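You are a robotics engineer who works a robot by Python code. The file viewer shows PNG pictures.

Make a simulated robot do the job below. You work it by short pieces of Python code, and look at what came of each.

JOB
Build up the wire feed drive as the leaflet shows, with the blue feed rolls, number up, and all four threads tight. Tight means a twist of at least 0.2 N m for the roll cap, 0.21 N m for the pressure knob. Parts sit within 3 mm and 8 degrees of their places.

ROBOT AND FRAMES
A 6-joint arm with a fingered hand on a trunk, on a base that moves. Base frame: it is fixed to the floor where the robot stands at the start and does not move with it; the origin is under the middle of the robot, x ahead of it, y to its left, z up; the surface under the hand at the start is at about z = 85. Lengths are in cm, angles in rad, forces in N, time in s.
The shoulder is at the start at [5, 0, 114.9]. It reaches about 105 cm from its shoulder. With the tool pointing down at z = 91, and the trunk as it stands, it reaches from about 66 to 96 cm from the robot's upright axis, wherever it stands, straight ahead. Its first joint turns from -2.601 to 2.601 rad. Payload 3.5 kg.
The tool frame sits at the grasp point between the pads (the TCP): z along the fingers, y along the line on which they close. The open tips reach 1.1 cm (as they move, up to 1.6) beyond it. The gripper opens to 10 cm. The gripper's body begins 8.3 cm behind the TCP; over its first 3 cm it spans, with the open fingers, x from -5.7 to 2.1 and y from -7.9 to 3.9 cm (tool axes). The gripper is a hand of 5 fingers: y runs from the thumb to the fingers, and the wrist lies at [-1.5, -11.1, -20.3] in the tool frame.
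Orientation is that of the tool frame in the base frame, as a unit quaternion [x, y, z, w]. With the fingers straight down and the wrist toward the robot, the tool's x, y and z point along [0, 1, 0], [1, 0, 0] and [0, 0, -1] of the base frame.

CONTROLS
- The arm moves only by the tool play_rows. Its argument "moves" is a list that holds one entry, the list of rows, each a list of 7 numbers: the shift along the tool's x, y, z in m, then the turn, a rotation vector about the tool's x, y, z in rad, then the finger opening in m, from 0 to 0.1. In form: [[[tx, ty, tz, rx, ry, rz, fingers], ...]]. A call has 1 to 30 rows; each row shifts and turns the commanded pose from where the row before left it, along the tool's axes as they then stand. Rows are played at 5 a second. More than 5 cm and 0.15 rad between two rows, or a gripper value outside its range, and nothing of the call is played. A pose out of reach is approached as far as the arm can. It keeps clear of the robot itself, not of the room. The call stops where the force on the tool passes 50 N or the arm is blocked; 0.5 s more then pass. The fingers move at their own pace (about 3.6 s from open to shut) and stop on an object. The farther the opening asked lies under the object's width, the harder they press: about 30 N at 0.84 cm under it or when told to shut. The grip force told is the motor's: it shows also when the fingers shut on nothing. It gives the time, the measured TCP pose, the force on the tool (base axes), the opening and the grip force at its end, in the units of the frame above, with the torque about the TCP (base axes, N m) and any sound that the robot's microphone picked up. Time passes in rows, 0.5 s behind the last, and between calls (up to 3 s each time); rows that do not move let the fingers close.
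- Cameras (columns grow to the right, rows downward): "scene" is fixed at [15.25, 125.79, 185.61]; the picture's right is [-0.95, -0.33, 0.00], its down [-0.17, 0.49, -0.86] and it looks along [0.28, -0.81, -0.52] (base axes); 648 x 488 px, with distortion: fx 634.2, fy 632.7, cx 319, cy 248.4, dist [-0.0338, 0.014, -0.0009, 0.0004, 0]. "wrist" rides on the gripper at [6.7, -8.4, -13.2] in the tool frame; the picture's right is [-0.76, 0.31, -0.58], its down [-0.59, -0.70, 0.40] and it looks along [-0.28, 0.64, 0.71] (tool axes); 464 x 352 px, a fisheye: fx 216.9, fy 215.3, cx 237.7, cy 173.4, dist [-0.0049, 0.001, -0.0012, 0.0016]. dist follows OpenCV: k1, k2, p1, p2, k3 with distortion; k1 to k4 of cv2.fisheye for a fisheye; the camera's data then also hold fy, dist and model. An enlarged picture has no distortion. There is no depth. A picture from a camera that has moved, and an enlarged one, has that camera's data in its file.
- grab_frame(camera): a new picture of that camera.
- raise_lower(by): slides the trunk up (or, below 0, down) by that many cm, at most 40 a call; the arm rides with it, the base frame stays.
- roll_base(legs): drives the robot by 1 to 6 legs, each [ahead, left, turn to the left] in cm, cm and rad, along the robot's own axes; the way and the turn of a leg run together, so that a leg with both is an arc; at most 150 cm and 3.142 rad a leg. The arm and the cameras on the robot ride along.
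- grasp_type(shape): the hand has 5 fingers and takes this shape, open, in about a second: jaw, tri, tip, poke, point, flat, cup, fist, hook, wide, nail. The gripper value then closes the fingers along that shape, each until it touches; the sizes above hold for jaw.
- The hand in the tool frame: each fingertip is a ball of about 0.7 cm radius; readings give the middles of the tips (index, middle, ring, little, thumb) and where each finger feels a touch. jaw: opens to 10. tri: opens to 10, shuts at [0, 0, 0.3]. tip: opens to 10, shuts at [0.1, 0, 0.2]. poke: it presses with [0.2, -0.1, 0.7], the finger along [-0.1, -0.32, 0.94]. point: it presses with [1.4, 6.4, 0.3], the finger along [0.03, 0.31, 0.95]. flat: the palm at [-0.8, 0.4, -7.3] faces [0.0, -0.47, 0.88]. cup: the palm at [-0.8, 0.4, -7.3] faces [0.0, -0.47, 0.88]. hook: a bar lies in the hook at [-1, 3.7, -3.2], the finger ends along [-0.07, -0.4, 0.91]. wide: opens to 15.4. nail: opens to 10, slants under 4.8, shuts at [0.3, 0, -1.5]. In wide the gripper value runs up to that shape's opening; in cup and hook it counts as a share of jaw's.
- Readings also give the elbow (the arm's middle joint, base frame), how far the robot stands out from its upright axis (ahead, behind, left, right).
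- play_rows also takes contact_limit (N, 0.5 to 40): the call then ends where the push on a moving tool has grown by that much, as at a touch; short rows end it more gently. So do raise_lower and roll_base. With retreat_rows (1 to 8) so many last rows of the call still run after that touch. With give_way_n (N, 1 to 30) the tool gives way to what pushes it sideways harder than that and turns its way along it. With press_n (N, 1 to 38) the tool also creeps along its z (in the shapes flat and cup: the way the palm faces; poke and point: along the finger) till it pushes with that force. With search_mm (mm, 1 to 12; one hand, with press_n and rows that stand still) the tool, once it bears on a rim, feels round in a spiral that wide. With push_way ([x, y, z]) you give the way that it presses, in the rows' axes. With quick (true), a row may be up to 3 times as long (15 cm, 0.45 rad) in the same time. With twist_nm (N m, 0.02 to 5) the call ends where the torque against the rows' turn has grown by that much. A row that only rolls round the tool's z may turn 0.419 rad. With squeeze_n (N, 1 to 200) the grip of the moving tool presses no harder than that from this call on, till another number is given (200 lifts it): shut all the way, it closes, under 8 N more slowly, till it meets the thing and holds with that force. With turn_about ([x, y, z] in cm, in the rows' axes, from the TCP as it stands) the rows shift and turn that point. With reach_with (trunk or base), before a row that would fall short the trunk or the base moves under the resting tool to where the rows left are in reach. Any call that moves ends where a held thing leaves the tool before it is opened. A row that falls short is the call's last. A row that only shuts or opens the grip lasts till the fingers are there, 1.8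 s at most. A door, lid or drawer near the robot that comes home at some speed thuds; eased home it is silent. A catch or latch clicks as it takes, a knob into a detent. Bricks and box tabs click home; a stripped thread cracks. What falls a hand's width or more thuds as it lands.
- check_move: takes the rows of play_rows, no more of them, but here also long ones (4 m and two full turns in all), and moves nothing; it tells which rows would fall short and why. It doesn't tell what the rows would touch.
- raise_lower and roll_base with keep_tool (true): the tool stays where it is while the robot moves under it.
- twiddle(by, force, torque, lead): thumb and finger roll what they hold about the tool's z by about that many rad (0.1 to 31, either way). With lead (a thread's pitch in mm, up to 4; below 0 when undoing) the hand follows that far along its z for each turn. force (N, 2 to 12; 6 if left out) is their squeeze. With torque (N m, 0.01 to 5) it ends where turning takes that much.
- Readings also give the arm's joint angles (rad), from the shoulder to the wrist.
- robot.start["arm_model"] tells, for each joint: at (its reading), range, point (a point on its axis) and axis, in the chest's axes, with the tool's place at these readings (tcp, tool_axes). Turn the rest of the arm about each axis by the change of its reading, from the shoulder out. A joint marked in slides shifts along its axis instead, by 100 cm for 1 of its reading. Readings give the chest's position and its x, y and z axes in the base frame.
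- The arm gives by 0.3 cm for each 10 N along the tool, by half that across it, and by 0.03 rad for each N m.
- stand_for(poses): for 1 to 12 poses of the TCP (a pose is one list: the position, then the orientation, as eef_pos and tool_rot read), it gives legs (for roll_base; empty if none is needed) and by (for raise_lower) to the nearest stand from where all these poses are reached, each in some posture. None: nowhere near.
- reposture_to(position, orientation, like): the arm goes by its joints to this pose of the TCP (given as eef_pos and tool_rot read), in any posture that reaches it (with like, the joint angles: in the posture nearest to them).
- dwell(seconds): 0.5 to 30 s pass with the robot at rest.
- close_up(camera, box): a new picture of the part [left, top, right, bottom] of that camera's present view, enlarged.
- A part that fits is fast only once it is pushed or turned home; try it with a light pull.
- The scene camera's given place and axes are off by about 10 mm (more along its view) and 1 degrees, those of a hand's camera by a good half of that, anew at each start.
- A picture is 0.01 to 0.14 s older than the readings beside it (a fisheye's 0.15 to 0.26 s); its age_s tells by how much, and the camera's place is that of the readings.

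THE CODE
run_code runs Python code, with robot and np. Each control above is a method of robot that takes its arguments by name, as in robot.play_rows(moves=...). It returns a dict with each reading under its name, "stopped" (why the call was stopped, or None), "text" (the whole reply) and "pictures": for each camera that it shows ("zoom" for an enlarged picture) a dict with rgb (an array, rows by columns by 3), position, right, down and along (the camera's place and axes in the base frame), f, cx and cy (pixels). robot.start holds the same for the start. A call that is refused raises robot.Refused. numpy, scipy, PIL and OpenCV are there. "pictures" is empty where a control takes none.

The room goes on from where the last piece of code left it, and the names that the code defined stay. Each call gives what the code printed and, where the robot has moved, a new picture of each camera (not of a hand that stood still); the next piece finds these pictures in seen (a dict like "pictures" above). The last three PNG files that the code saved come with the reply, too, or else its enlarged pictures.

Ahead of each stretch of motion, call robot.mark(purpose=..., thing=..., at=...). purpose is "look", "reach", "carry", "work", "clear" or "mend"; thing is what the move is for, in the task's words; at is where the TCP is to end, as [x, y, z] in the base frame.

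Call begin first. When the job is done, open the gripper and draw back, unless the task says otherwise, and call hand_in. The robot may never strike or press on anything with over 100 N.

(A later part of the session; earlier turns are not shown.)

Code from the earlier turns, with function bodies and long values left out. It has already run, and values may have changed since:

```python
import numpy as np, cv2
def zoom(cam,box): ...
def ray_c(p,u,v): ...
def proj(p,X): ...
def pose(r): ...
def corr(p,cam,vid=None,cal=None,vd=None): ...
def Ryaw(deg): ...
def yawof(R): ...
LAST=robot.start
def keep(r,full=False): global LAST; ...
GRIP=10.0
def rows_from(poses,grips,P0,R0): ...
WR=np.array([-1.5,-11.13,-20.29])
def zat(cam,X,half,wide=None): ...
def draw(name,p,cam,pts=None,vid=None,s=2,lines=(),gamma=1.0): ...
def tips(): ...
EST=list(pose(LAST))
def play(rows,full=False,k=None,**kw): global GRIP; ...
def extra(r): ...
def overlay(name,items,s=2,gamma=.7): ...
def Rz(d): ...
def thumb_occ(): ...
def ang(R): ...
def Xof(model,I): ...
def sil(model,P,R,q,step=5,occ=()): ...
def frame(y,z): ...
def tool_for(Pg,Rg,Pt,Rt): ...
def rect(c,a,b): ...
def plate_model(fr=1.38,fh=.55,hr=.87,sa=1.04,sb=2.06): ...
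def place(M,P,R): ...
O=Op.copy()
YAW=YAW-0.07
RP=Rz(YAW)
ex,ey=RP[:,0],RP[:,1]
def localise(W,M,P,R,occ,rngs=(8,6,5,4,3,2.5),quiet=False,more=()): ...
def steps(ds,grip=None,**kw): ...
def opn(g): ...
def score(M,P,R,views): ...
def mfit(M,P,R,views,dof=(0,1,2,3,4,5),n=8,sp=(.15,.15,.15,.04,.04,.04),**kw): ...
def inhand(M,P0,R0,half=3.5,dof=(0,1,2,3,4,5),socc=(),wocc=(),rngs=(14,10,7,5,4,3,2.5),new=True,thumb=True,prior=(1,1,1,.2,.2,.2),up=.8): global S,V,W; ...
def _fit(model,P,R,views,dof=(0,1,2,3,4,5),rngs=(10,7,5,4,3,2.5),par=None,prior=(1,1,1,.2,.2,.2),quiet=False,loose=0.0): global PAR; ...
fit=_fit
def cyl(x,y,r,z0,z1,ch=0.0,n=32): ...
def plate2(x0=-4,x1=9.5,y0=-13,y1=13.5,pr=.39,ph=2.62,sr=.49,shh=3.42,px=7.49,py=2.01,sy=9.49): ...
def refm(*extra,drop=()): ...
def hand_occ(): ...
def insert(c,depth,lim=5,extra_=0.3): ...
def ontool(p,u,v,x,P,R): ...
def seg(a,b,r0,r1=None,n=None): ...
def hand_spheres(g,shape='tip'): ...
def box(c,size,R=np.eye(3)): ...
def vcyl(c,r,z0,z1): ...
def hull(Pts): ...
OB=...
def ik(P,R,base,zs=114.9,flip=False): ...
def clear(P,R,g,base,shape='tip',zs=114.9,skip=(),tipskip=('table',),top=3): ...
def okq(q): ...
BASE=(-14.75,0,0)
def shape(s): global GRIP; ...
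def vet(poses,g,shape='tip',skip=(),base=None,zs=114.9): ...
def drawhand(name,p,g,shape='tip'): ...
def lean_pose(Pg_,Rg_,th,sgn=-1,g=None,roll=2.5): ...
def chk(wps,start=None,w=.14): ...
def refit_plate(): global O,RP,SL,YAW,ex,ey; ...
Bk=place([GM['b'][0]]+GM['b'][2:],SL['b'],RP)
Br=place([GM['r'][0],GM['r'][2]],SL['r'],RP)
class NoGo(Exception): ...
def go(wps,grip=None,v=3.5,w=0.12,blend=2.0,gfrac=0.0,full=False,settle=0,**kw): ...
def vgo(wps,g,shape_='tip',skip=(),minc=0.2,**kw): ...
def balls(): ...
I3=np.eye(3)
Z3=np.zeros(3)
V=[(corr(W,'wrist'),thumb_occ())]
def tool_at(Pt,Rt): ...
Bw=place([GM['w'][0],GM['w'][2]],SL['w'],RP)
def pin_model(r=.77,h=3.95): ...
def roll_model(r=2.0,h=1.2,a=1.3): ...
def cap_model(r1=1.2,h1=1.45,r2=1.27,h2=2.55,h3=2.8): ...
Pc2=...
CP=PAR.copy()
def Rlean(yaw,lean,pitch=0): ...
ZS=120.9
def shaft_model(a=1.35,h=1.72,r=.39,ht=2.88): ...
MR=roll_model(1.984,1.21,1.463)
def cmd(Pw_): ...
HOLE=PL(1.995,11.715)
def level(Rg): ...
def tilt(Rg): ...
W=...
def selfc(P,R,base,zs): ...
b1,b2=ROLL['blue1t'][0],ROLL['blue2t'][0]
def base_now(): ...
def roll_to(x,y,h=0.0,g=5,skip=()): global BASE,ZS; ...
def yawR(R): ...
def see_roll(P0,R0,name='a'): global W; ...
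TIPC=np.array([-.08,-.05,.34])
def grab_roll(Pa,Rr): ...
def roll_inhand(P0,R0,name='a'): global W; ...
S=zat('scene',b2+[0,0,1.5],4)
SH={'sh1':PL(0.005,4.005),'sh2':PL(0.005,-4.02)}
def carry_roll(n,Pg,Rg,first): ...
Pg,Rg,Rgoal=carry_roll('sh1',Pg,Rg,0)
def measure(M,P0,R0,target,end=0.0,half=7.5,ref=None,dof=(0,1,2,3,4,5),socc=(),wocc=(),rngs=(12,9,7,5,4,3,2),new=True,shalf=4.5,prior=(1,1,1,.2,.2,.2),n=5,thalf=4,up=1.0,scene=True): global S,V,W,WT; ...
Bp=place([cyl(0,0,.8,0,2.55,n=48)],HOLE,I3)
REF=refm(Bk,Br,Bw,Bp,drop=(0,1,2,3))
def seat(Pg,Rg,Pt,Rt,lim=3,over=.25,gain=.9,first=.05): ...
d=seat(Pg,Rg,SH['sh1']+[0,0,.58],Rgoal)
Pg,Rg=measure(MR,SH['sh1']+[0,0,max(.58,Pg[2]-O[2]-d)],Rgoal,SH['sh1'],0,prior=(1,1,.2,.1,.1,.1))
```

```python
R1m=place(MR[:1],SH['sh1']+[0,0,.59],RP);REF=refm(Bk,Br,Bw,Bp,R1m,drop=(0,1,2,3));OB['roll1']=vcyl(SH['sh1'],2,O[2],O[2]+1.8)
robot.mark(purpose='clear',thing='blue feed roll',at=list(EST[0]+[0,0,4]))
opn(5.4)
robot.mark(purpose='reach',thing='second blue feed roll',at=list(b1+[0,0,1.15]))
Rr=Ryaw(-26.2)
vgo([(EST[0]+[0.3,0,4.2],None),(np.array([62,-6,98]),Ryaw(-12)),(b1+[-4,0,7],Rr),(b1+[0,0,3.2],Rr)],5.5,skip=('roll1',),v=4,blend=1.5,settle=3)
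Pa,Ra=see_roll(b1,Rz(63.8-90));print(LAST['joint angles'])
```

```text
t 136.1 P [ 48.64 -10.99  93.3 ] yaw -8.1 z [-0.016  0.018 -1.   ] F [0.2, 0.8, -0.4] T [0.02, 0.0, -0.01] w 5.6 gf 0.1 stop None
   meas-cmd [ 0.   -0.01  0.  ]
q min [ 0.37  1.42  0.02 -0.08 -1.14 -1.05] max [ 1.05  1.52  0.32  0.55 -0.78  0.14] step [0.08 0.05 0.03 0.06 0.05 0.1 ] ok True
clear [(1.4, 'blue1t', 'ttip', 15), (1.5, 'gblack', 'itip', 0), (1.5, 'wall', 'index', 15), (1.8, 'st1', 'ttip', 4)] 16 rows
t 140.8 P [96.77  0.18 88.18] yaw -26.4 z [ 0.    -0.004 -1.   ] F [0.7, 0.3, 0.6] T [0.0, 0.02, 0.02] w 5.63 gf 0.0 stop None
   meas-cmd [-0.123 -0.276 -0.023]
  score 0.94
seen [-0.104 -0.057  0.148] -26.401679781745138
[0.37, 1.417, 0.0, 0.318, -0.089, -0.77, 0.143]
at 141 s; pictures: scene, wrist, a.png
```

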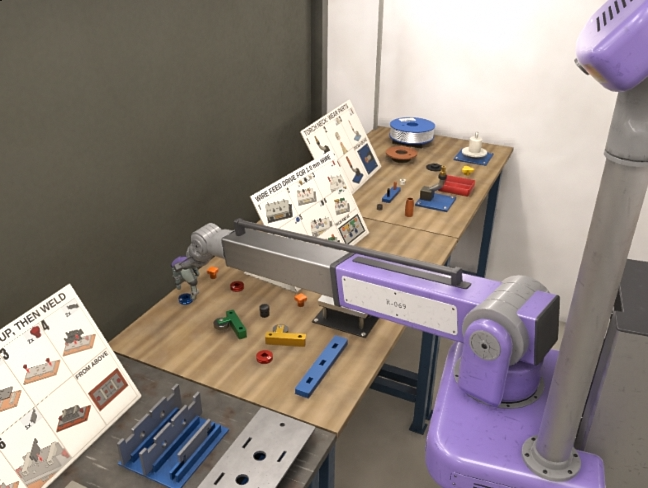

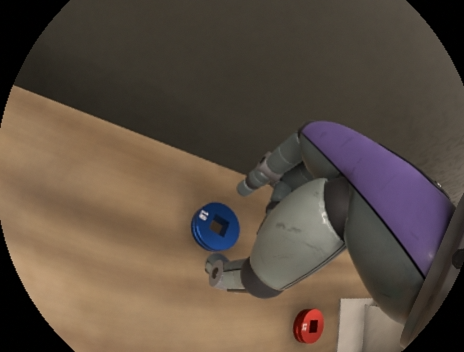

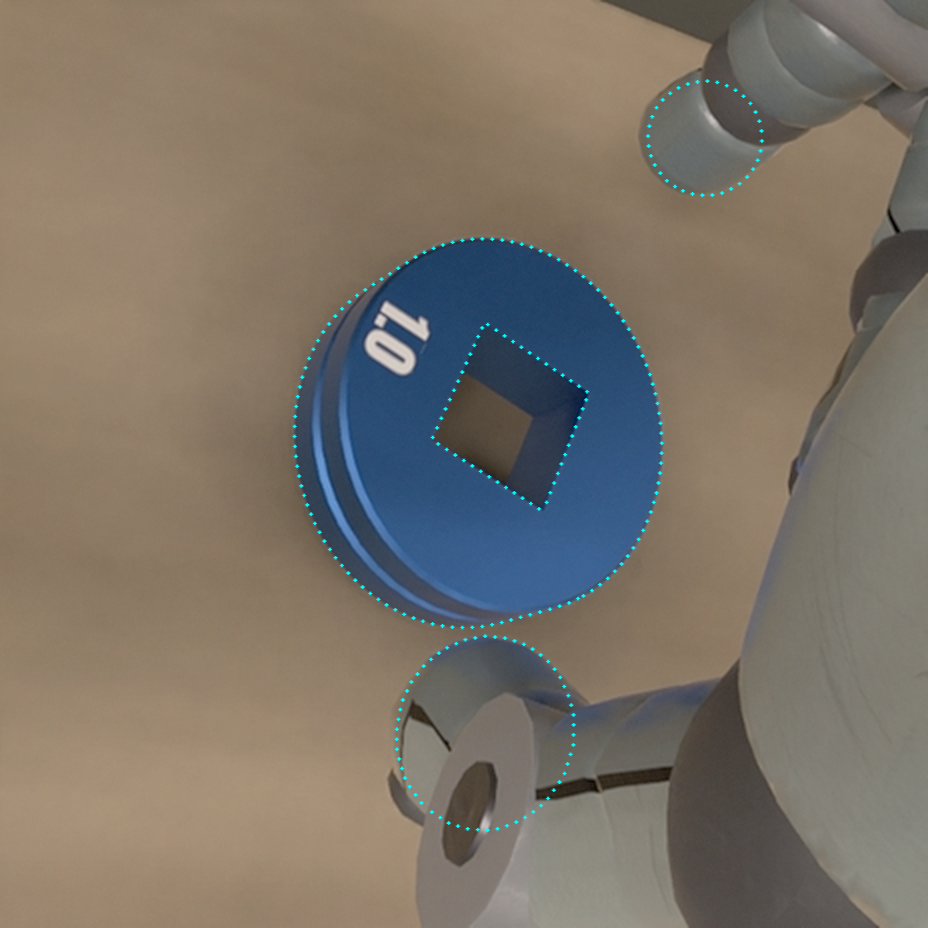

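```python
Sarm2=zoom('scene',[160,200,380,330]);Parm2=pose(LAST);Barm2=base_now()
grab_roll(Pa,Rr)
Pg,Rg=roll_inhand(Pa+[0,0,.8],Ra)
draw('b.png',Sarm2,'scene',dict(w=Parm2[0]+Parm2[1]@WR))
```

```text
t 142.0 P [97.03  0.44 86.71] yaw -26.4 z [ 0.    -0.004 -1.   ] F [0.1, 0.1, -0.5] T [0.01, -0.01, -0.01] w 5.43 gf 0.0 stop None
   meas-cmd [ 0.076 -0.201  0.104]
t 143.2 P [96.92  0.51 86.24] yaw -26.4 z [ 0.    -0.004 -1.   ] F [0.2, 0.0, 0.8] T [0.02, 0.03, 0.0] w 5.49 gf 0.1 stop None
   meas-cmd [-0.042 -0.111  0.023]
   ['fingertips: [[-0.05, 3.13, 0.38], [-0.94, -1.26, -3.36], [-2.37, -1.62, -4.14], [-3.36, -1.55, -4.96], [0.0, -3.31, 0.25]]', 'touch: [-, -, -, -, [0.4, -3.38, 1.21]]', 'joint angles: [0.367, 1.393, 0.0, 0.323, -0.094, -0.747, 0.15]', "joints allow a turn about the tool's z of: [0.524, -0.349]"]
t 146.0 P [96.9   0.53 86.27] yaw -26.4 z [-0.001 -0.003 -1.   ] F [-0.7, 1.3, 1.3] T [0.01, 0.06, -0.02] w 3.24 gf 7.9 stop None
   meas-cmd [-0.058 -0.08   0.051]
   ['mean force: [-0.05, 0.14, 0.72]', 'fingertips: [[0.0, 2.55, 0.47], [-0.79, -1.6, -4.48], [-2.31, -2.06, -5.1], [-3.17, -1.67, -6.12], [-0.03, -2.39, 0.24]]', 'touch: [[0.05, 2.1, 0.37], -, -, -, [0.16, -1.89, 0.42]]', 'joint angles: [0.367, 1.395, 0.0, 0.323, -0.094, -0.749, 0.15]', "joints allow a turn about the tool's z of: [0.524, -0.349]"]
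t 147.3 P [96.9   0.48 87.14] yaw -26.4 z [ 0.    -0.004 -1.   ] F [0.3, -0.1, -0.4] T [0.0, -0.01, 0.0] w 3.22 gf 7.4 stop None
   meas-cmd [-0.052 -0.122  0.116]
   ['fingertips: [[0.0, 2.55, 0.47], [-0.81, -1.59, -4.82], [-2.26, -1.94, -5.48], [-3.18, -1.71, -6.35], [-0.03, -2.39, 0.24]]', 'touch: [[0.05, 2.08, 0.39], -, -, -, [-0.08, -1.92, 0.31]]', 'joint angles: [0.367, 1.403, 0.0, 0.321, -0.093, -0.757, 0.148]', "joints allow a turn about the tool's z of: [0.524, -0.349]"]
  score 0.37
in tool [0.064 0.081 1.199] tilt [-3.9 -6.6] yaw -22.156244933229726
at 147 s; pictures: scene, wrist, a.png, b.png
```

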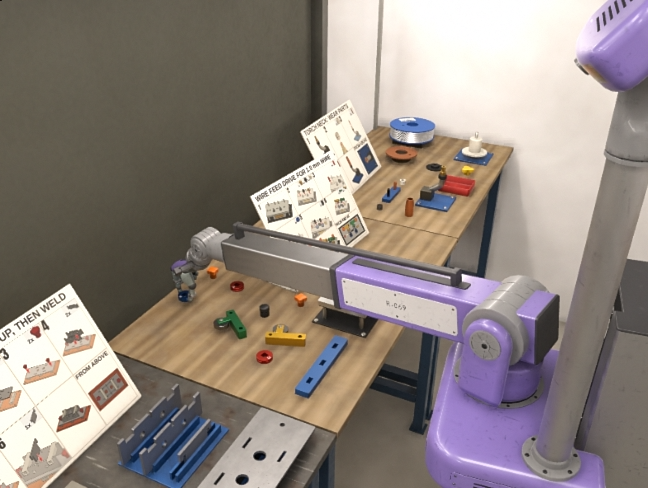

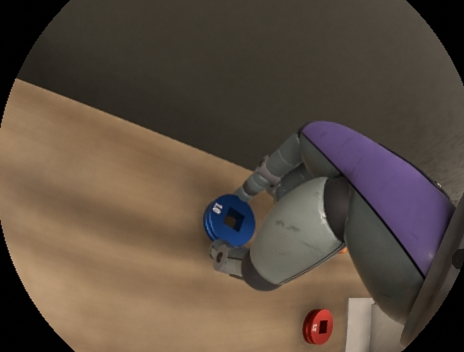

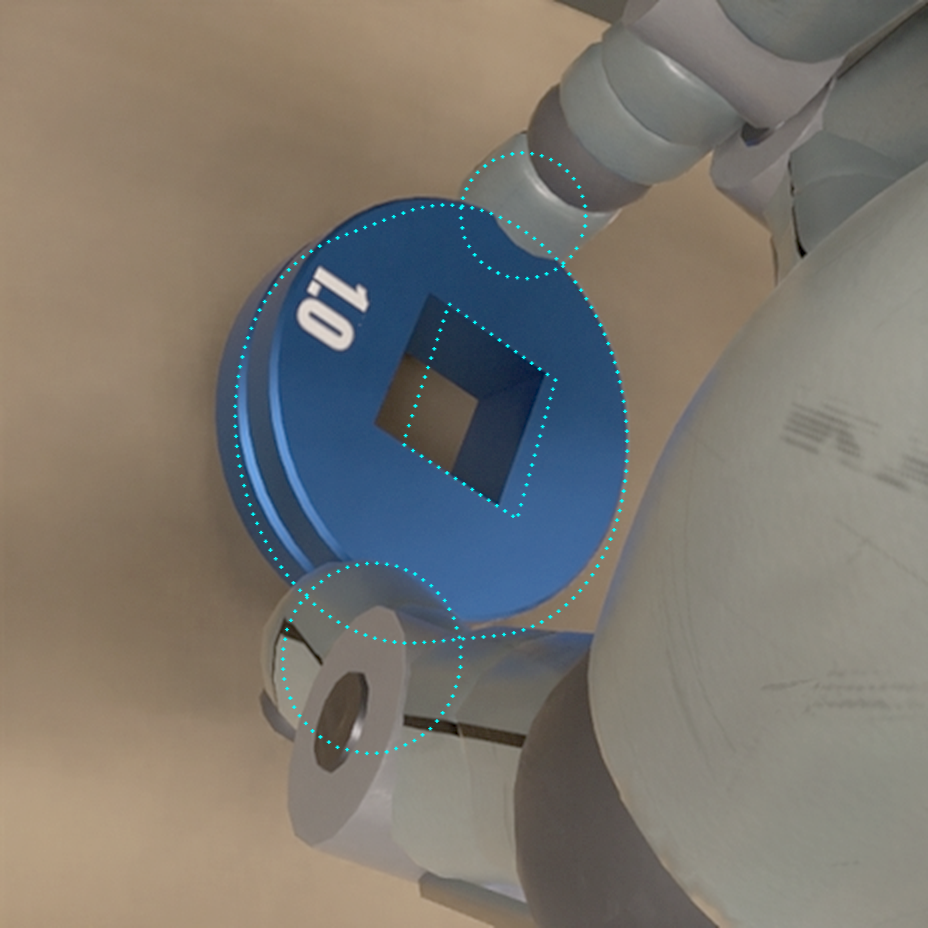

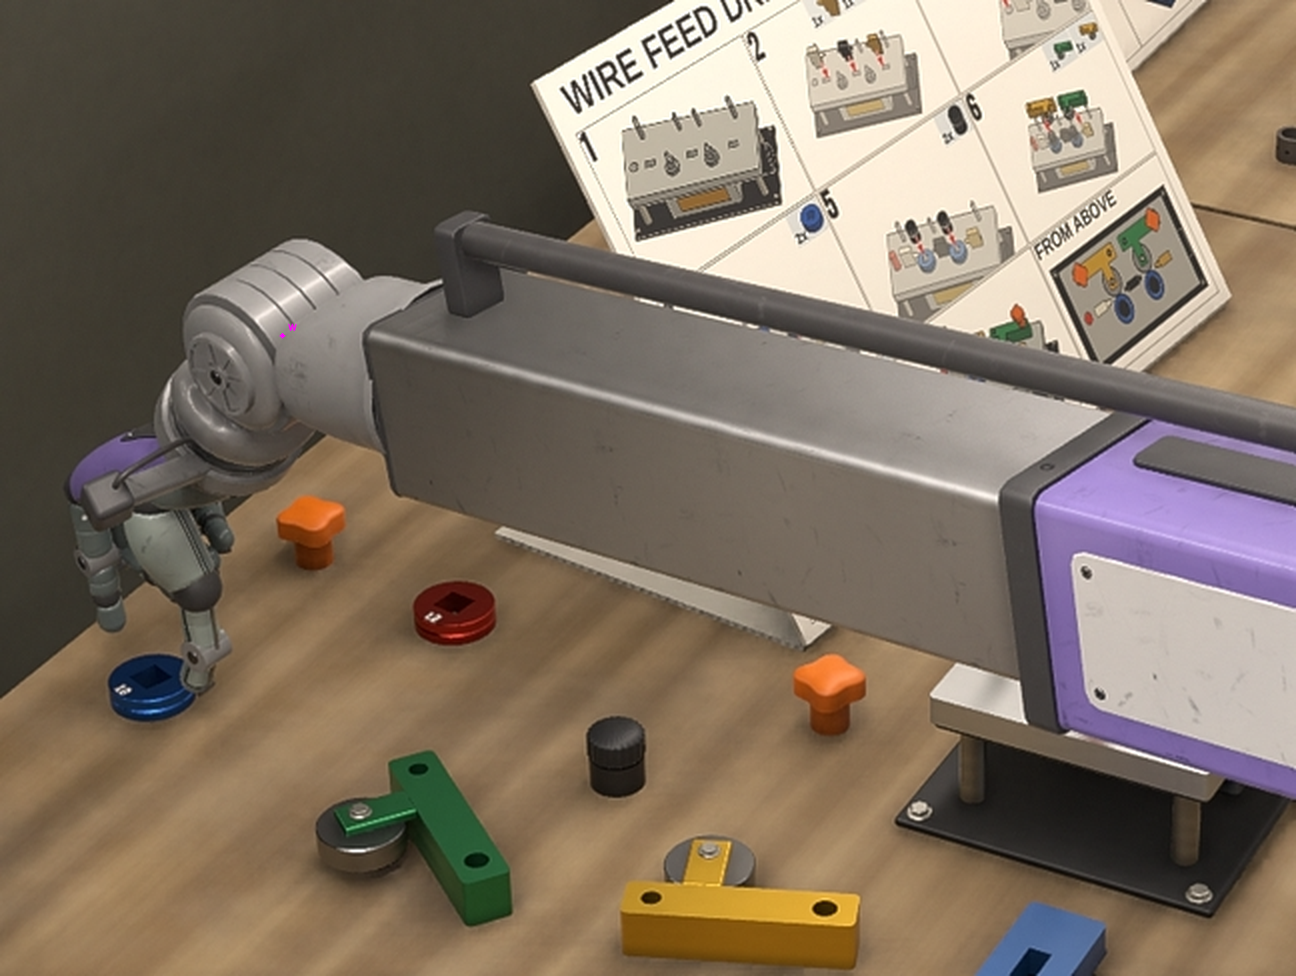

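```python
Pm,Rm=pose(LAST)
Pg,Rg=roll_inhand(Pm+Rm@[.1,.1,1.1],Ra)
t=tips();print([Rg.T@(t[k]-Pg) for k in 'it'])
```

```text
score 0.90
in tool [0.108 0.114 1.257] tilt [-1.6  1. ] yaw -26.193481361416804
[array([ 2.458, -0.118,  0.713]), array([-2.473, -0.132,  1.091])]
at 147 s; pictures: a.png
```

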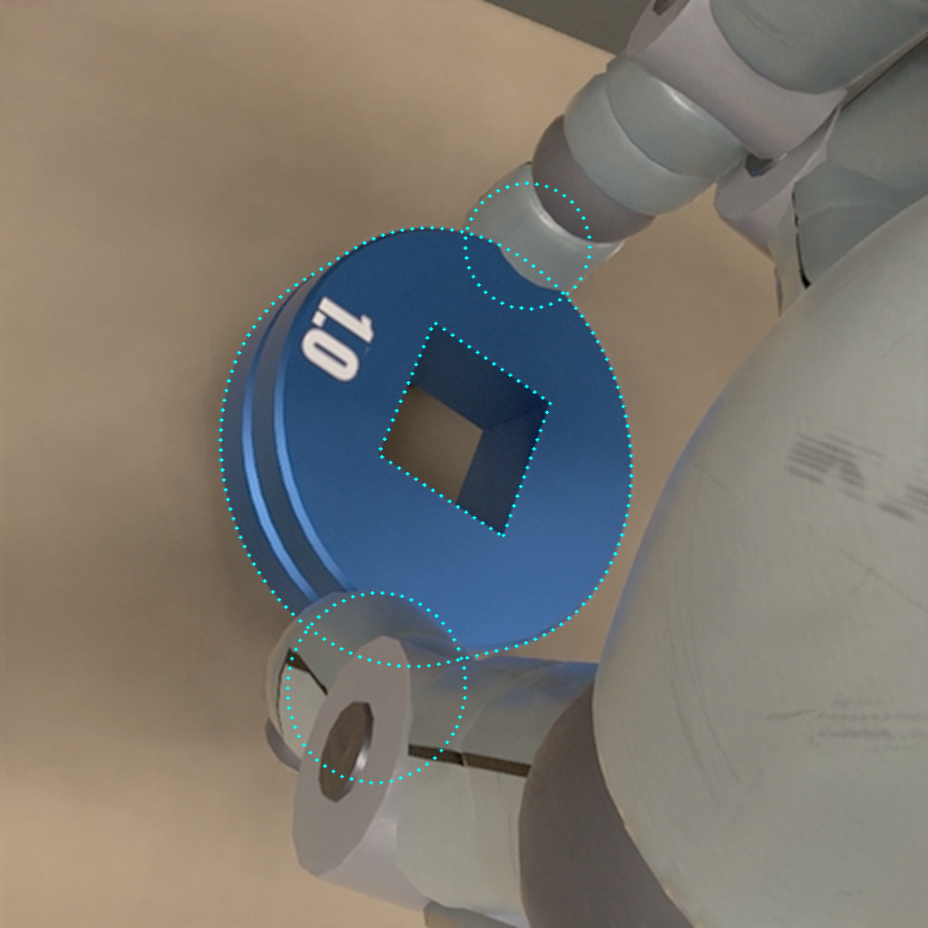

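```python
a0=Rm.T@(Pg-Pm);R0_=Rm.T@Rg;W0_=W;cam0=corr(W,'wrist');uv0=proj(cam0,Pg+Rg[:,2]*1.2);d0=ray_c(cam0,*uv0)
extra(keep(robot.dwell(seconds=1)));Pm,Rm=pose(LAST)
W=zat('wrist',Pg+[0,0,1],4);Pg,Rg=fit(MR,Pm+Rm@a0,Rm@R0_,[(corr(W,'wrist'),thumb_occ())],prior=(.1,.1,.1,.05,.05,.05),rngs=(4,3,2))
cam1=corr(W,'wrist');d1=ray_c(cam1,*proj(cam1,Pg+Rg[:,2]*1.2));mv=np.linalg.norm(d1-d0)*16;print(a0,Rm.T@(Pg-Pm),'seen to move',mv,tilt(Rg))
def carry_roll(n,Pg,Rg,first):
    k=round((yawR(Rg)-YAW-first)/90);Rt_=Rz(YAW+90*k)
    Pt,Rt=tool_for(cmd(Pg),Rg,SH[n]+[0,0,3.3],Rt_);print('tool yaw',yawof(Rt))
    robot.mark(purpose='carry',thing='second blue feed roll',at=list(Pt-[0,0,2.7]))
    vgo([(EST[0]+[-5,0,6],None),(np.array([64,-8,98.5]),Rz(-6)@Rt),(Pt+[1.5,0.5,2.2],Rt),(Pt,Rt)],4,v=3.2,blend=1.5,settle=4,full=True)
    return measure(MR,SH[n]+[0,0,3.3],Rt_,SH[n],0,ref=REF,prior=(1,1,.2,.1,.1,.1),n=7)+(Rt_,)
if mv<.012:
    OB.pop('blue1t');Pg,Rg,Rgoal=carry_roll('sh2',Pg,Rg,0)
```

```text
t 148.3 P [96.9   0.48 87.12] yaw -26.4 z [ 0.    -0.004 -1.   ] F [0.1, -0.4, -0.5] T [0.02, -0.05, 0.02] w 3.22 gf 8.3 stop None
   ['mean force: [-0.25, 0.1, -0.99]', 'fingertips: [[0.0, 2.55, 0.47], [-0.81, -1.59, -4.82], [-2.26, -1.94, -5.48], [-3.18, -1.71, -6.35], [-0.03, -2.39, 0.24]]', 'touch: [[-0.03, 2.09, 0.41], -, -, -, [0.05, -1.87, 0.38]]', 'joint angles: [0.367, 1.403, 0.0, 0.321, -0.093, -0.757, 0.148]']
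fit n 163 inl 0.98 med 0.05 bias 0.01 shift [0. 0. 0.] par []
[0.108 0.114 1.257] [0.103 0.119 1.268] seen to move 0.0023731993210064552 [-1.6  1. ]
tool yaw -6.963097581765683
q min [ 0.37  1.41  0.08 -0.09 -1.21 -1.12] max [ 1.14  1.54  0.31  0.55 -0.77  0.14] step [0.06 0.03 0.02 0.05 0.04 0.08] ok True
clear [(1.6, 'gblack', 'itip', 19), (1.8, 'sh2', 'itip', 19), (2.3, 'sh2q', 'itip', 19), (2.6, 'wall', 'index', 0)] 20 rows
t 153.8 P [ 47.53 -19.23  96.06] yaw -7.1 z [-0.033  0.013 -0.999] F [-0.8, 0.1, -1.4] T [-0.01, 0.0, -0.04] w 3.22 gf 7.6 stop None
   meas-cmd [-0.084 -0.051 -0.057]
   ['mean force: [-0.06, -0.13, -0.84]', 'fingertips: [[0.0, 2.55, 0.47], [-0.81, -1.59, -4.82], [-2.26, -1.94, -5.48], [-3.18, -1.71, -6.35], [-0.03, -2.39, 0.24]]', 'touch: [[-0.01, 2.06, 0.4], -, -, -, [-0.03, -1.91, 0.29]]', 'joint angles: [1.129, 1.501, 0.0, 0.093, 0.55, -1.201, -1.119]', "joints allow a turn about the tool's z of: [3.142, -1.396]"]
fit n 280 inl 0.88 med 0.25 bias -0.01 shift [0. 0. 0.] par []
  view shift [-0.073 -0.027  0.156] [-0.     0.001 -0.   ]
  score 0.87
hand camera alone [-0.215 -0.158  3.545] [ 0.  -0.1  0.5]
  score 0.62
offset [-0.01  -0.286  3.27 ] angles [-0.3  0.2  0.1] end [-0.01  -0.286  3.27 ]
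at 154 s; pictures: scene, wrist, a.png, b.png
```

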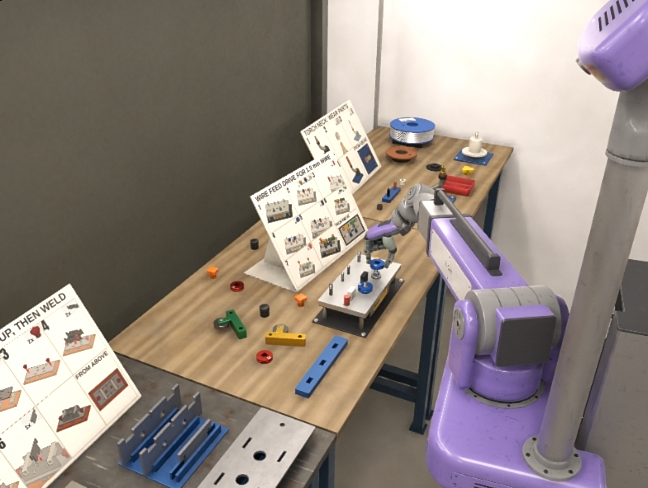

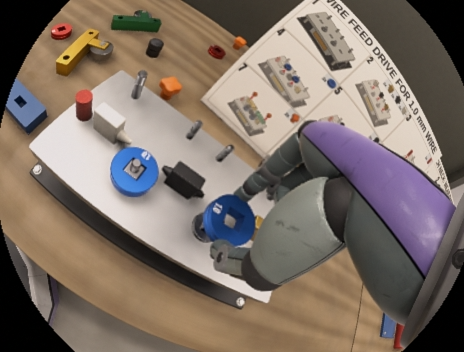

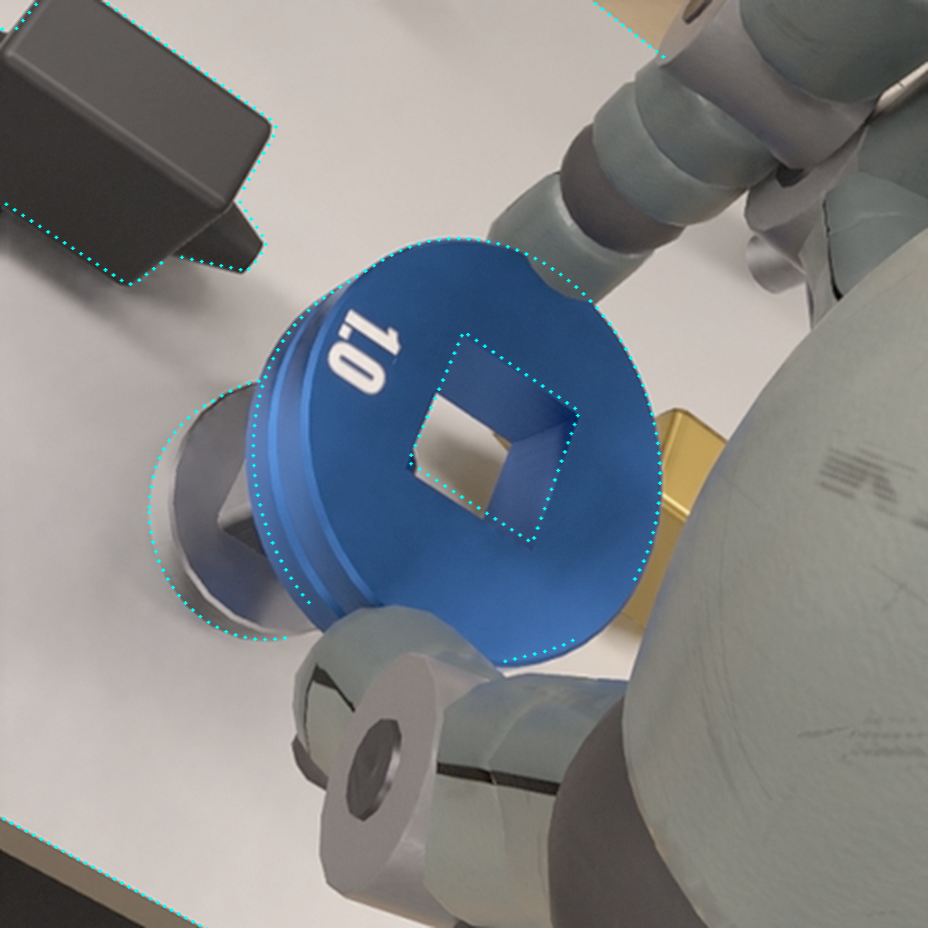

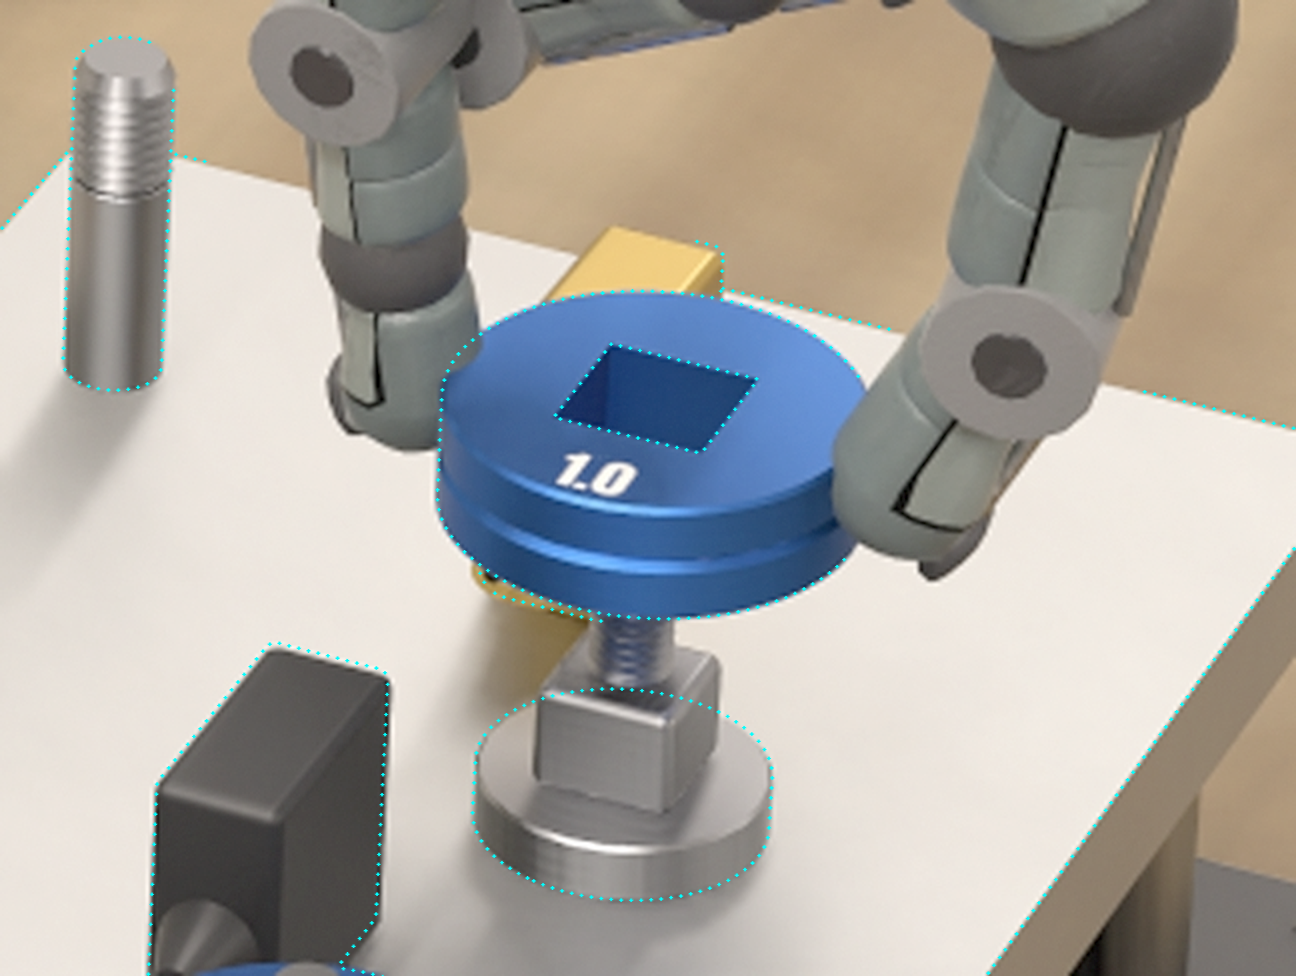

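```python
import inspect
P1=EST[0]+.03*ex+.23*ey
robot.mark(purpose='carry',thing='second blue feed roll',at=[float(x) for x in P1-[0,0,2.7]])
P0_=EST[0].copy()
go([(P1-[0,0,.15],None),(P1-[0,0,1.27],None)],v=.5,blend=.1,k=0,settle=3,full=True)
Pg,Rg=measure(MR,SH['sh2']+[0,0,2.0],Rgoal,SH['sh2'],0,prior=(1,1,.2,.1,.1,.1))
```

```text
t 155.4 P [ 47.66 -18.97  94.8 ] yaw -7.0 z [-0.032  0.012 -0.999] F [-0.2, 0.2, -1.5] T [-0.01, -0.01, -0.01] w 3.22 gf 8.0 stop None
   meas-cmd [ 0.013 -0.    -0.03 ]
   ['mean force: [0.32, -0.16, -0.82]', 'fingertips: [[0.0, 2.55, 0.47], [-0.81, -1.59, -4.82], [-2.26, -1.94, -5.48], [-3.18, -1.71, -6.35], [-0.03, -2.39, 0.24]]', 'touch: [[-0.02, 2.09, 0.35], -, -, -, [-0.01, -1.96, 0.32]]', 'joint angles: [1.126, 1.478, 0.0, 0.091, 0.553, -1.178, -1.127]', "joints allow a turn about the tool's z of: [3.142, -1.571]"]
fit n 278 inl 0.86 med 0.26 bias -0.01 shift [0. 0. 0.] par []
  view shift [ 0.018 -0.029  0.041] [0.    0.001 0.001]
  score 0.89
hand camera alone [-0.052  0.17   2.179] [0.1 0.2 0.4]
  score 0.75
offset [0.043 0.104 2.03 ] angles [-0.3 -0.2  0.3] end [0.043 0.104 2.03 ]
at 155 s; pictures: scene, wrist, a.png, b.png
```

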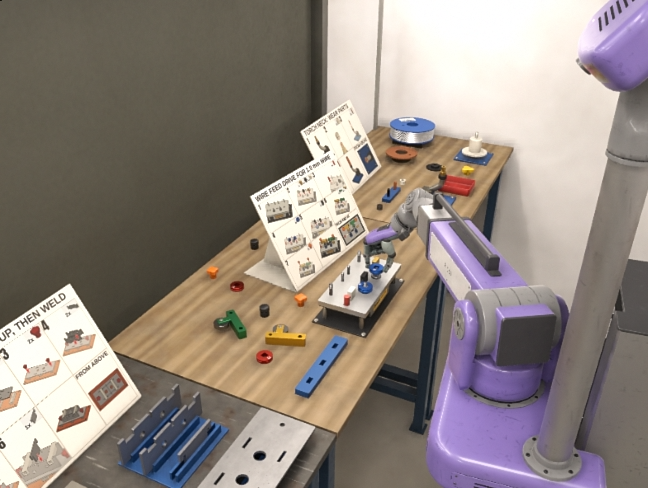

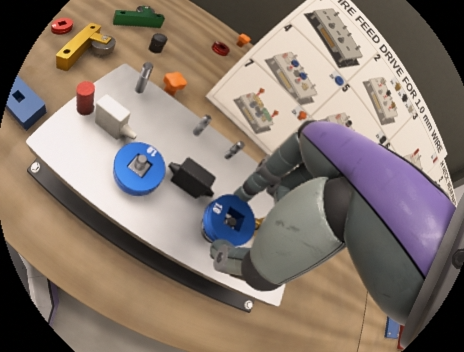

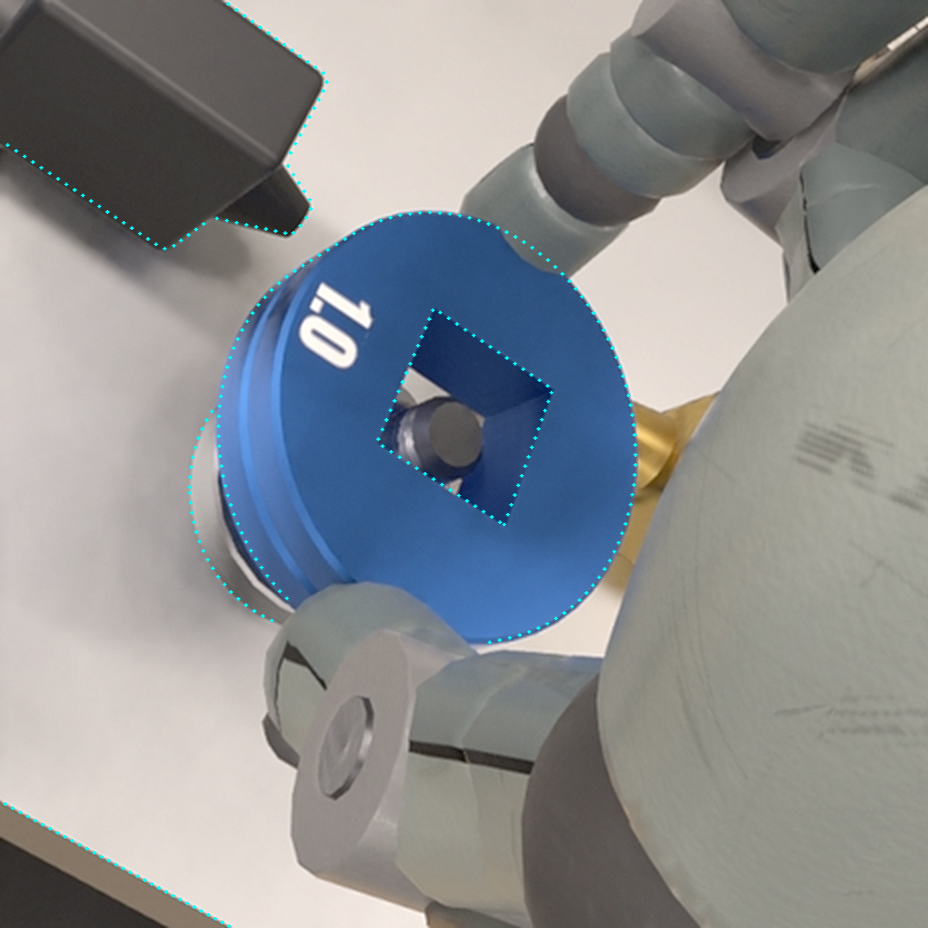

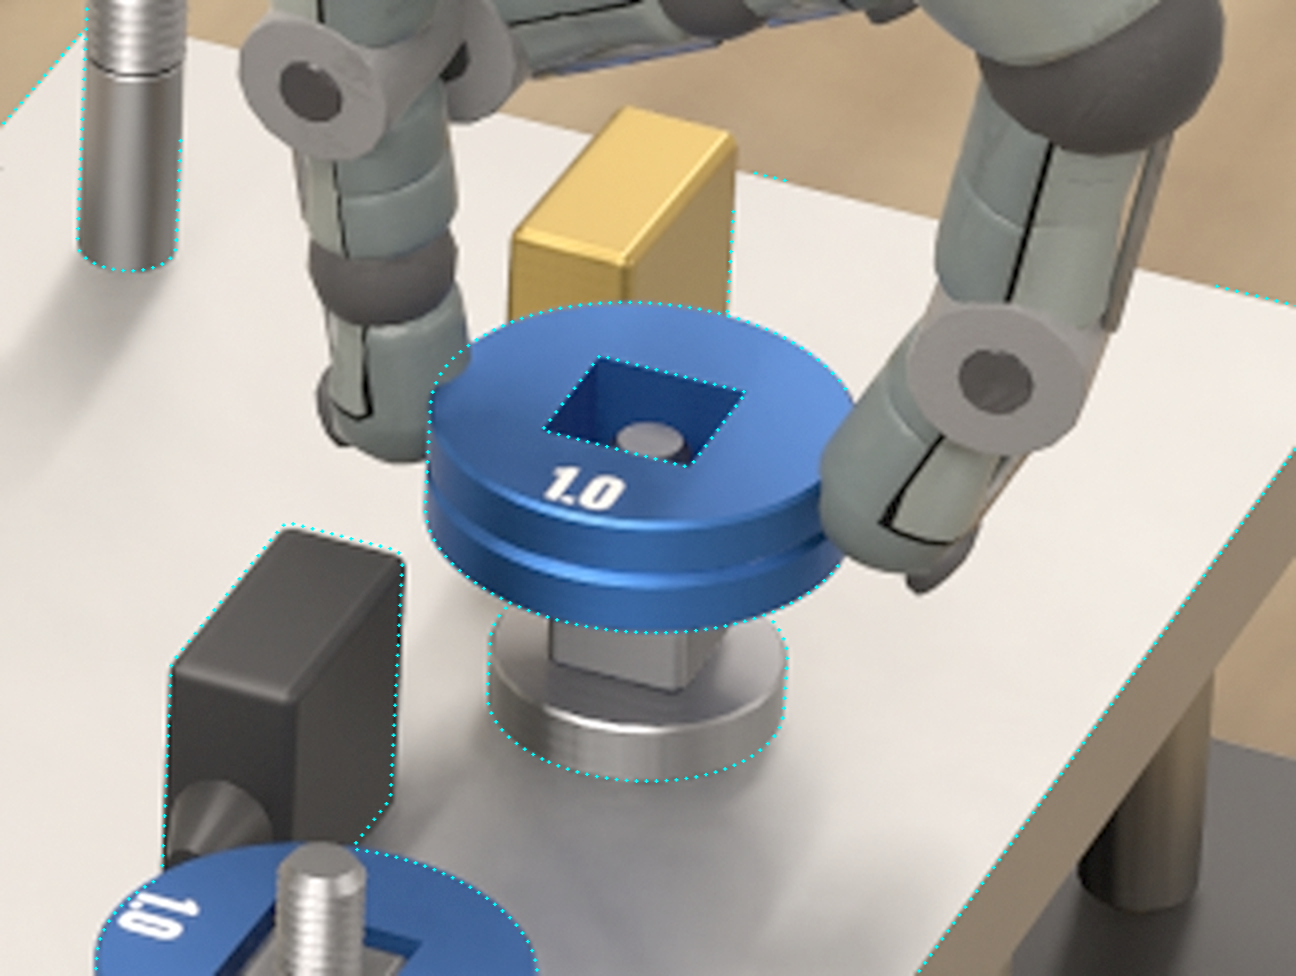

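```python
seat(Pg,Rg,SH['sh2']+[0,0,.58],Rgoal)
Pg,Rg=measure(MR,SH['sh2']+[0,0,2.03-(94.8-LAST['eef_pos'][2])],Rgoal,SH['sh2'],0,prior=(1,1,.2,.1,.1,.1))
```

```text
t 158.3 P [ 47.52 -19.    93.35] yaw -7.2 z [-0.033  0.016 -0.999] F [-0.5, -1.0, 0.8] T [-0.04, -0.02, -0.03] w 3.37 gf 7.9 stop stopped in row 10: the force on the tool changed by as much as was asked; the commanded pose now lies on the row's line, as far along as the tool got
   meas-cmd [-0.081  0.064  0.22 ]
   ['fingertips: [[0.0, 2.55, 0.47], [-0.81, -1.59, -4.82], [-2.26, -1.94, -5.48], [-3.18, -1.71, -6.35], [0.02, -2.41, 0.1]]', 'touch: [[0.02, 2.06, 0.38], -, -, -, [0.05, -1.87, 0.19]]', 'joint angles: [1.126, 1.452, 0.0, 0.094, 0.559, -1.159, -1.138]', "joints allow a turn about the tool's z of: [3.142, -1.571]", "stopped in row 10: the force on the tool changed by as much as was asked; the commanded pose now lies on the row's line, as far along as the tool got"]
went 1.45 of 1.45
fit n 257 inl 0.9 med 0.25 bias -0.0 shift [0. 0. 0.] par []
  view shift [ 0.124 -0.093 -0.009] [0.    0.    0.001]
  score 0.77
hand camera alone [-0.061  0.098  0.734] [-0.3  1.2 -0.1]
  score 0.68
offset [0.027 0.049 0.598] angles [-0.5  0.6  0.1] end [0.027 0.049 0.598]
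at 158 s; pictures: scene, wrist, a.png, b.png
```

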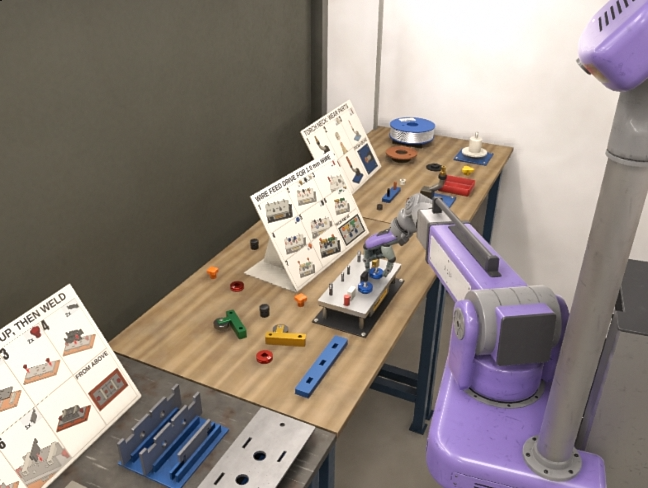

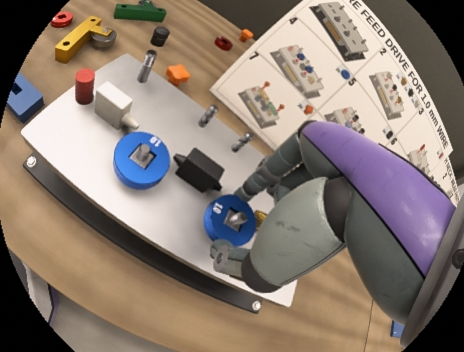

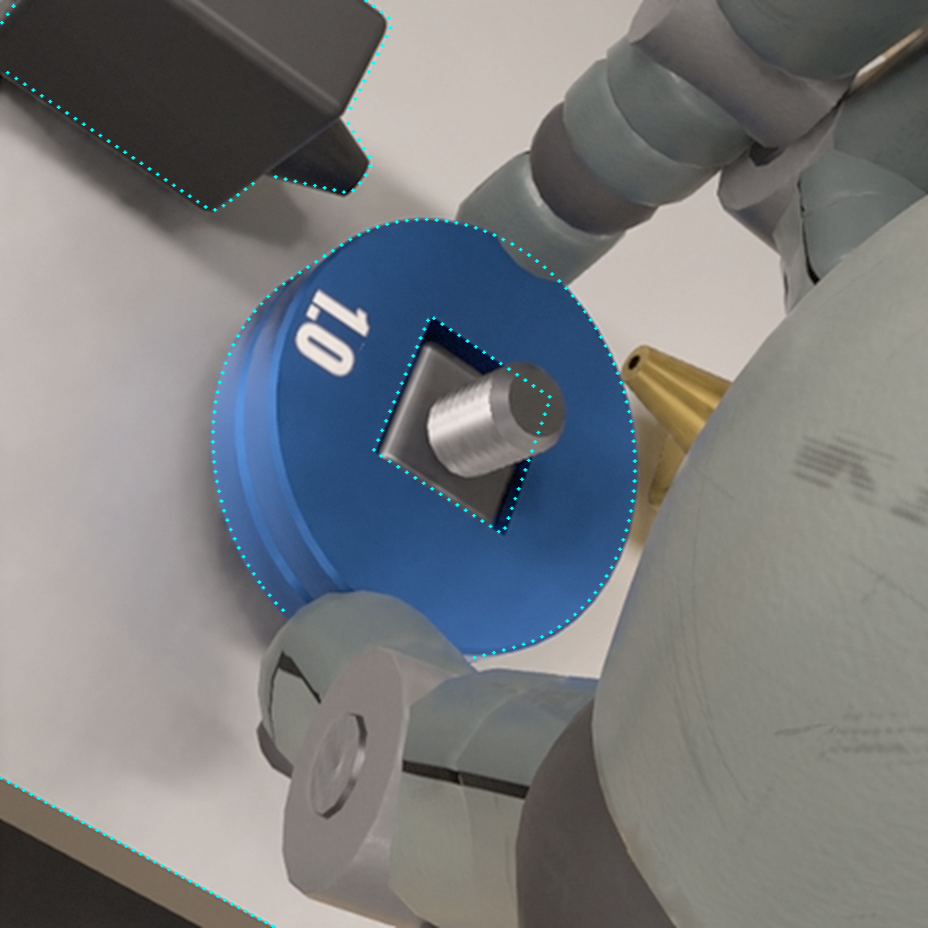

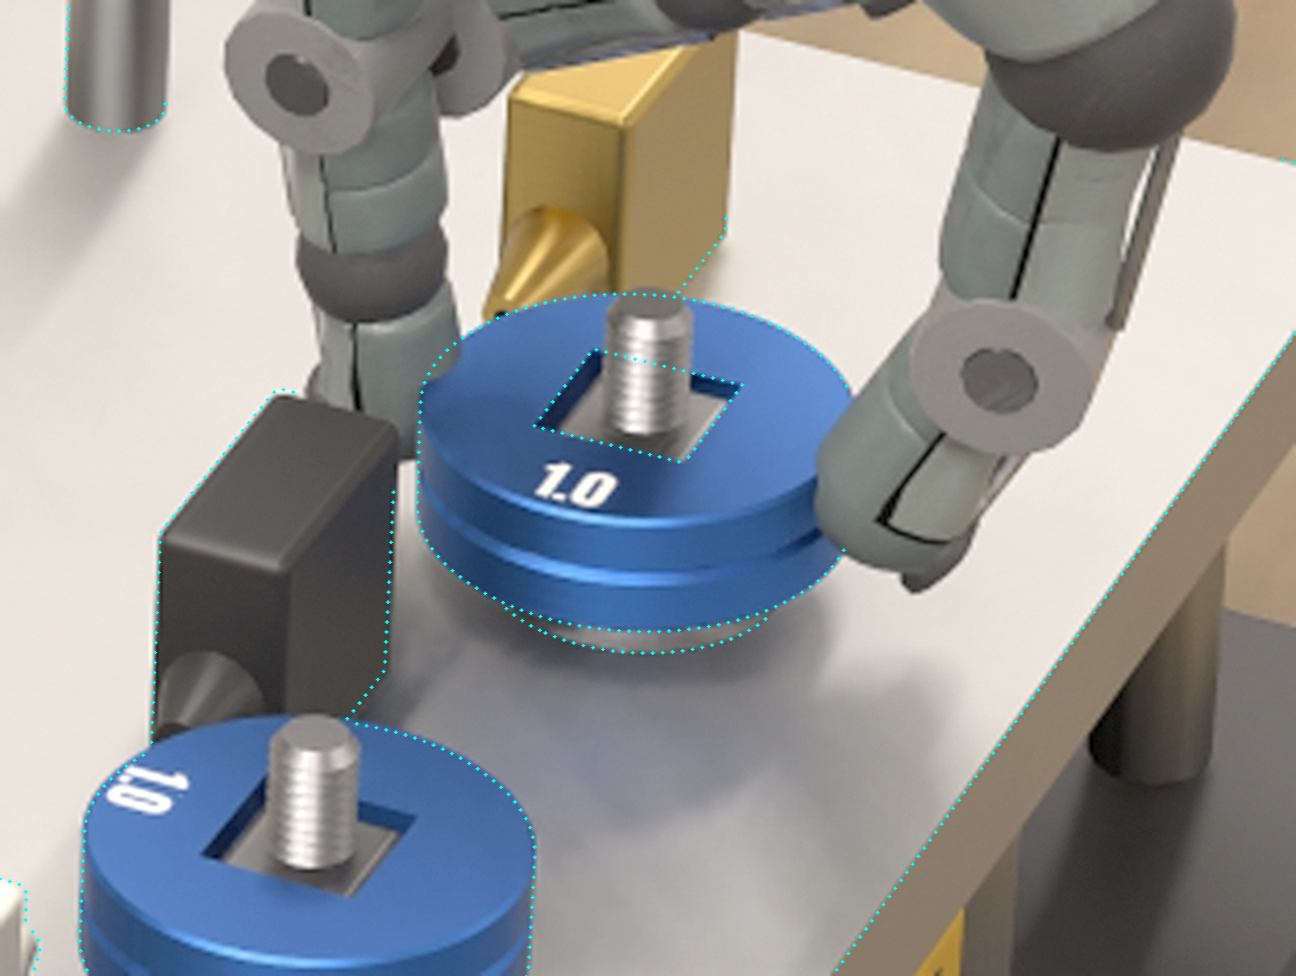

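```python
R2m=place(MR[:1],SH['sh2']+[0,0,.59],RP);REF=refm(Bk,Br,Bw,Bp,R1m,R2m,drop=(0,1,2,3))
print(list(OB))
MC=cap_model(*CP)
Rc=Ryaw(-7.1);Pc=Pc2+[0,0,2.05]-Rc@TIPC
print(clear(Pc,Rc,4.0,BASE,'tip',ZS,skip=('cap2t',)),ik(Pc,Rc,BASE,ZS)[0])
robot.mark(purpose='clear',thing='second blue feed roll',at=[float(x) for x in EST[0]+[0,0,5]])
opn(5.2)
robot.mark(purpose='reach',thing='roll cap',at=[float(x) for x in Pc])
vgo([(EST[0]+[0,0,5.5],None),(np.array([60,-10.5,99.5]),Rc),(Pc+[0,0,7],Rc),(Pc+[0,0,2.3],Rc)],5.2,skip=('sh2','sh2f','sh2q','gblack','cap2t','roll2'),settle=2,blend=1.8,full=True)
W=zat('wrist',Pc2+[0,0,1.4],4.5);S=zat('scene',Pc2+[0,0,1.4],4)
Pa,Ra=mfit(MC,Pc2,I3,[(corr(W,'wrist'),thumb_occ())],dof=(0,1,2),prior=(.5,.5,.05,1,1,.05),sp=(.2,.2,.02,0,0,.02),n=6,rngs=(14,10,7,5,3,2))
print(Pa-Pc2);overlay('a.png',[(corr(W,'wrist'),[(MC,Pa,Ra,[]),(balls(),Z3,I3,[])])],gamma=.5);overlay('b.png',[(corr(S,'scene'),[(MC,Pc2,Ra,[]),(balls(),Z3,I3,[])])],gamma=.5)
```

```text
['table', 'wall', 'plate', 'pbase', 'leaflet', 'lbase', 'fin', 'rack', 'gblack', 'gbrass', 'st1', 'st2', 'pv1', 'pv2', 'sh1', 'sh2', 'sh1f', 'sh1q', 'sh2f', 'sh2q', 'cap2t', 'knob1t', 'knob2t', 'red1t', 'red2t', 'ybolt', 'gbolt', 'yarm', 'garm', 'gwhite', 'pin', 'cap1', 'leaflet2', 'jig', 'roll1']
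[(2.7, 'table', 'index'), (4.1, 'ybolt', 'thumb'), (5.0, 'garm', 'index')] [ 0.59   1.356  0.132  0.377 -0.797 -0.641]
t 159.8 P [ 47.53 -18.98  93.35] yaw -7.4 z [-0.033  0.016 -0.999] F [-0.4, 0.5, 0.2] T [0.0, 0.01, 0.02] w 5.65 gf 0.0 stop None
   meas-cmd [0.01 0.02 0.  ]
q min [ 0.59  1.39  0.08  0.35 -1.22 -1.13] max [ 1.13  1.55  0.13  0.55 -0.83 -0.6 ] step [0.06 0.05 0.01 0.03 0.04 0.06] ok True
clear [(1.9, 'plate', 'itip', 0), (2.3, 'gbrass', 'itip', 0), (3.4, 'st1', 'ttip', 7), (3.5, 'pv2', 'index', 0)] 14 rows
t 163.8 P [73.73 -0.6  89.61] yaw -7.2 z [-0.004 -0.001 -1.   ] F [-0.8, -0.7, -0.6] T [-0.01, 0.02, -0.02] w 5.67 gf 0.1 stop None
   meas-cmd [ 0.151 -0.034 -0.101]
   ['mean force: [-0.2, 0.0, -0.08]', 'fingertips: [[-0.01, 3.35, 0.38], [-0.89, -1.25, -3.36], [-2.31, -1.81, -4.14], [-3.31, -1.62, -4.89], [0.02, -3.47, 0.29]]', 'joint angles: [0.581, 1.393, 0.0, 0.129, 0.356, -0.829, -0.611]', "joints allow a turn about the tool's z of: [2.967, -2.269]"]
  score 0.72
[-0.072  0.094 -0.015]
at 164 s; pictures: scene, wrist, a.png, b.png
```

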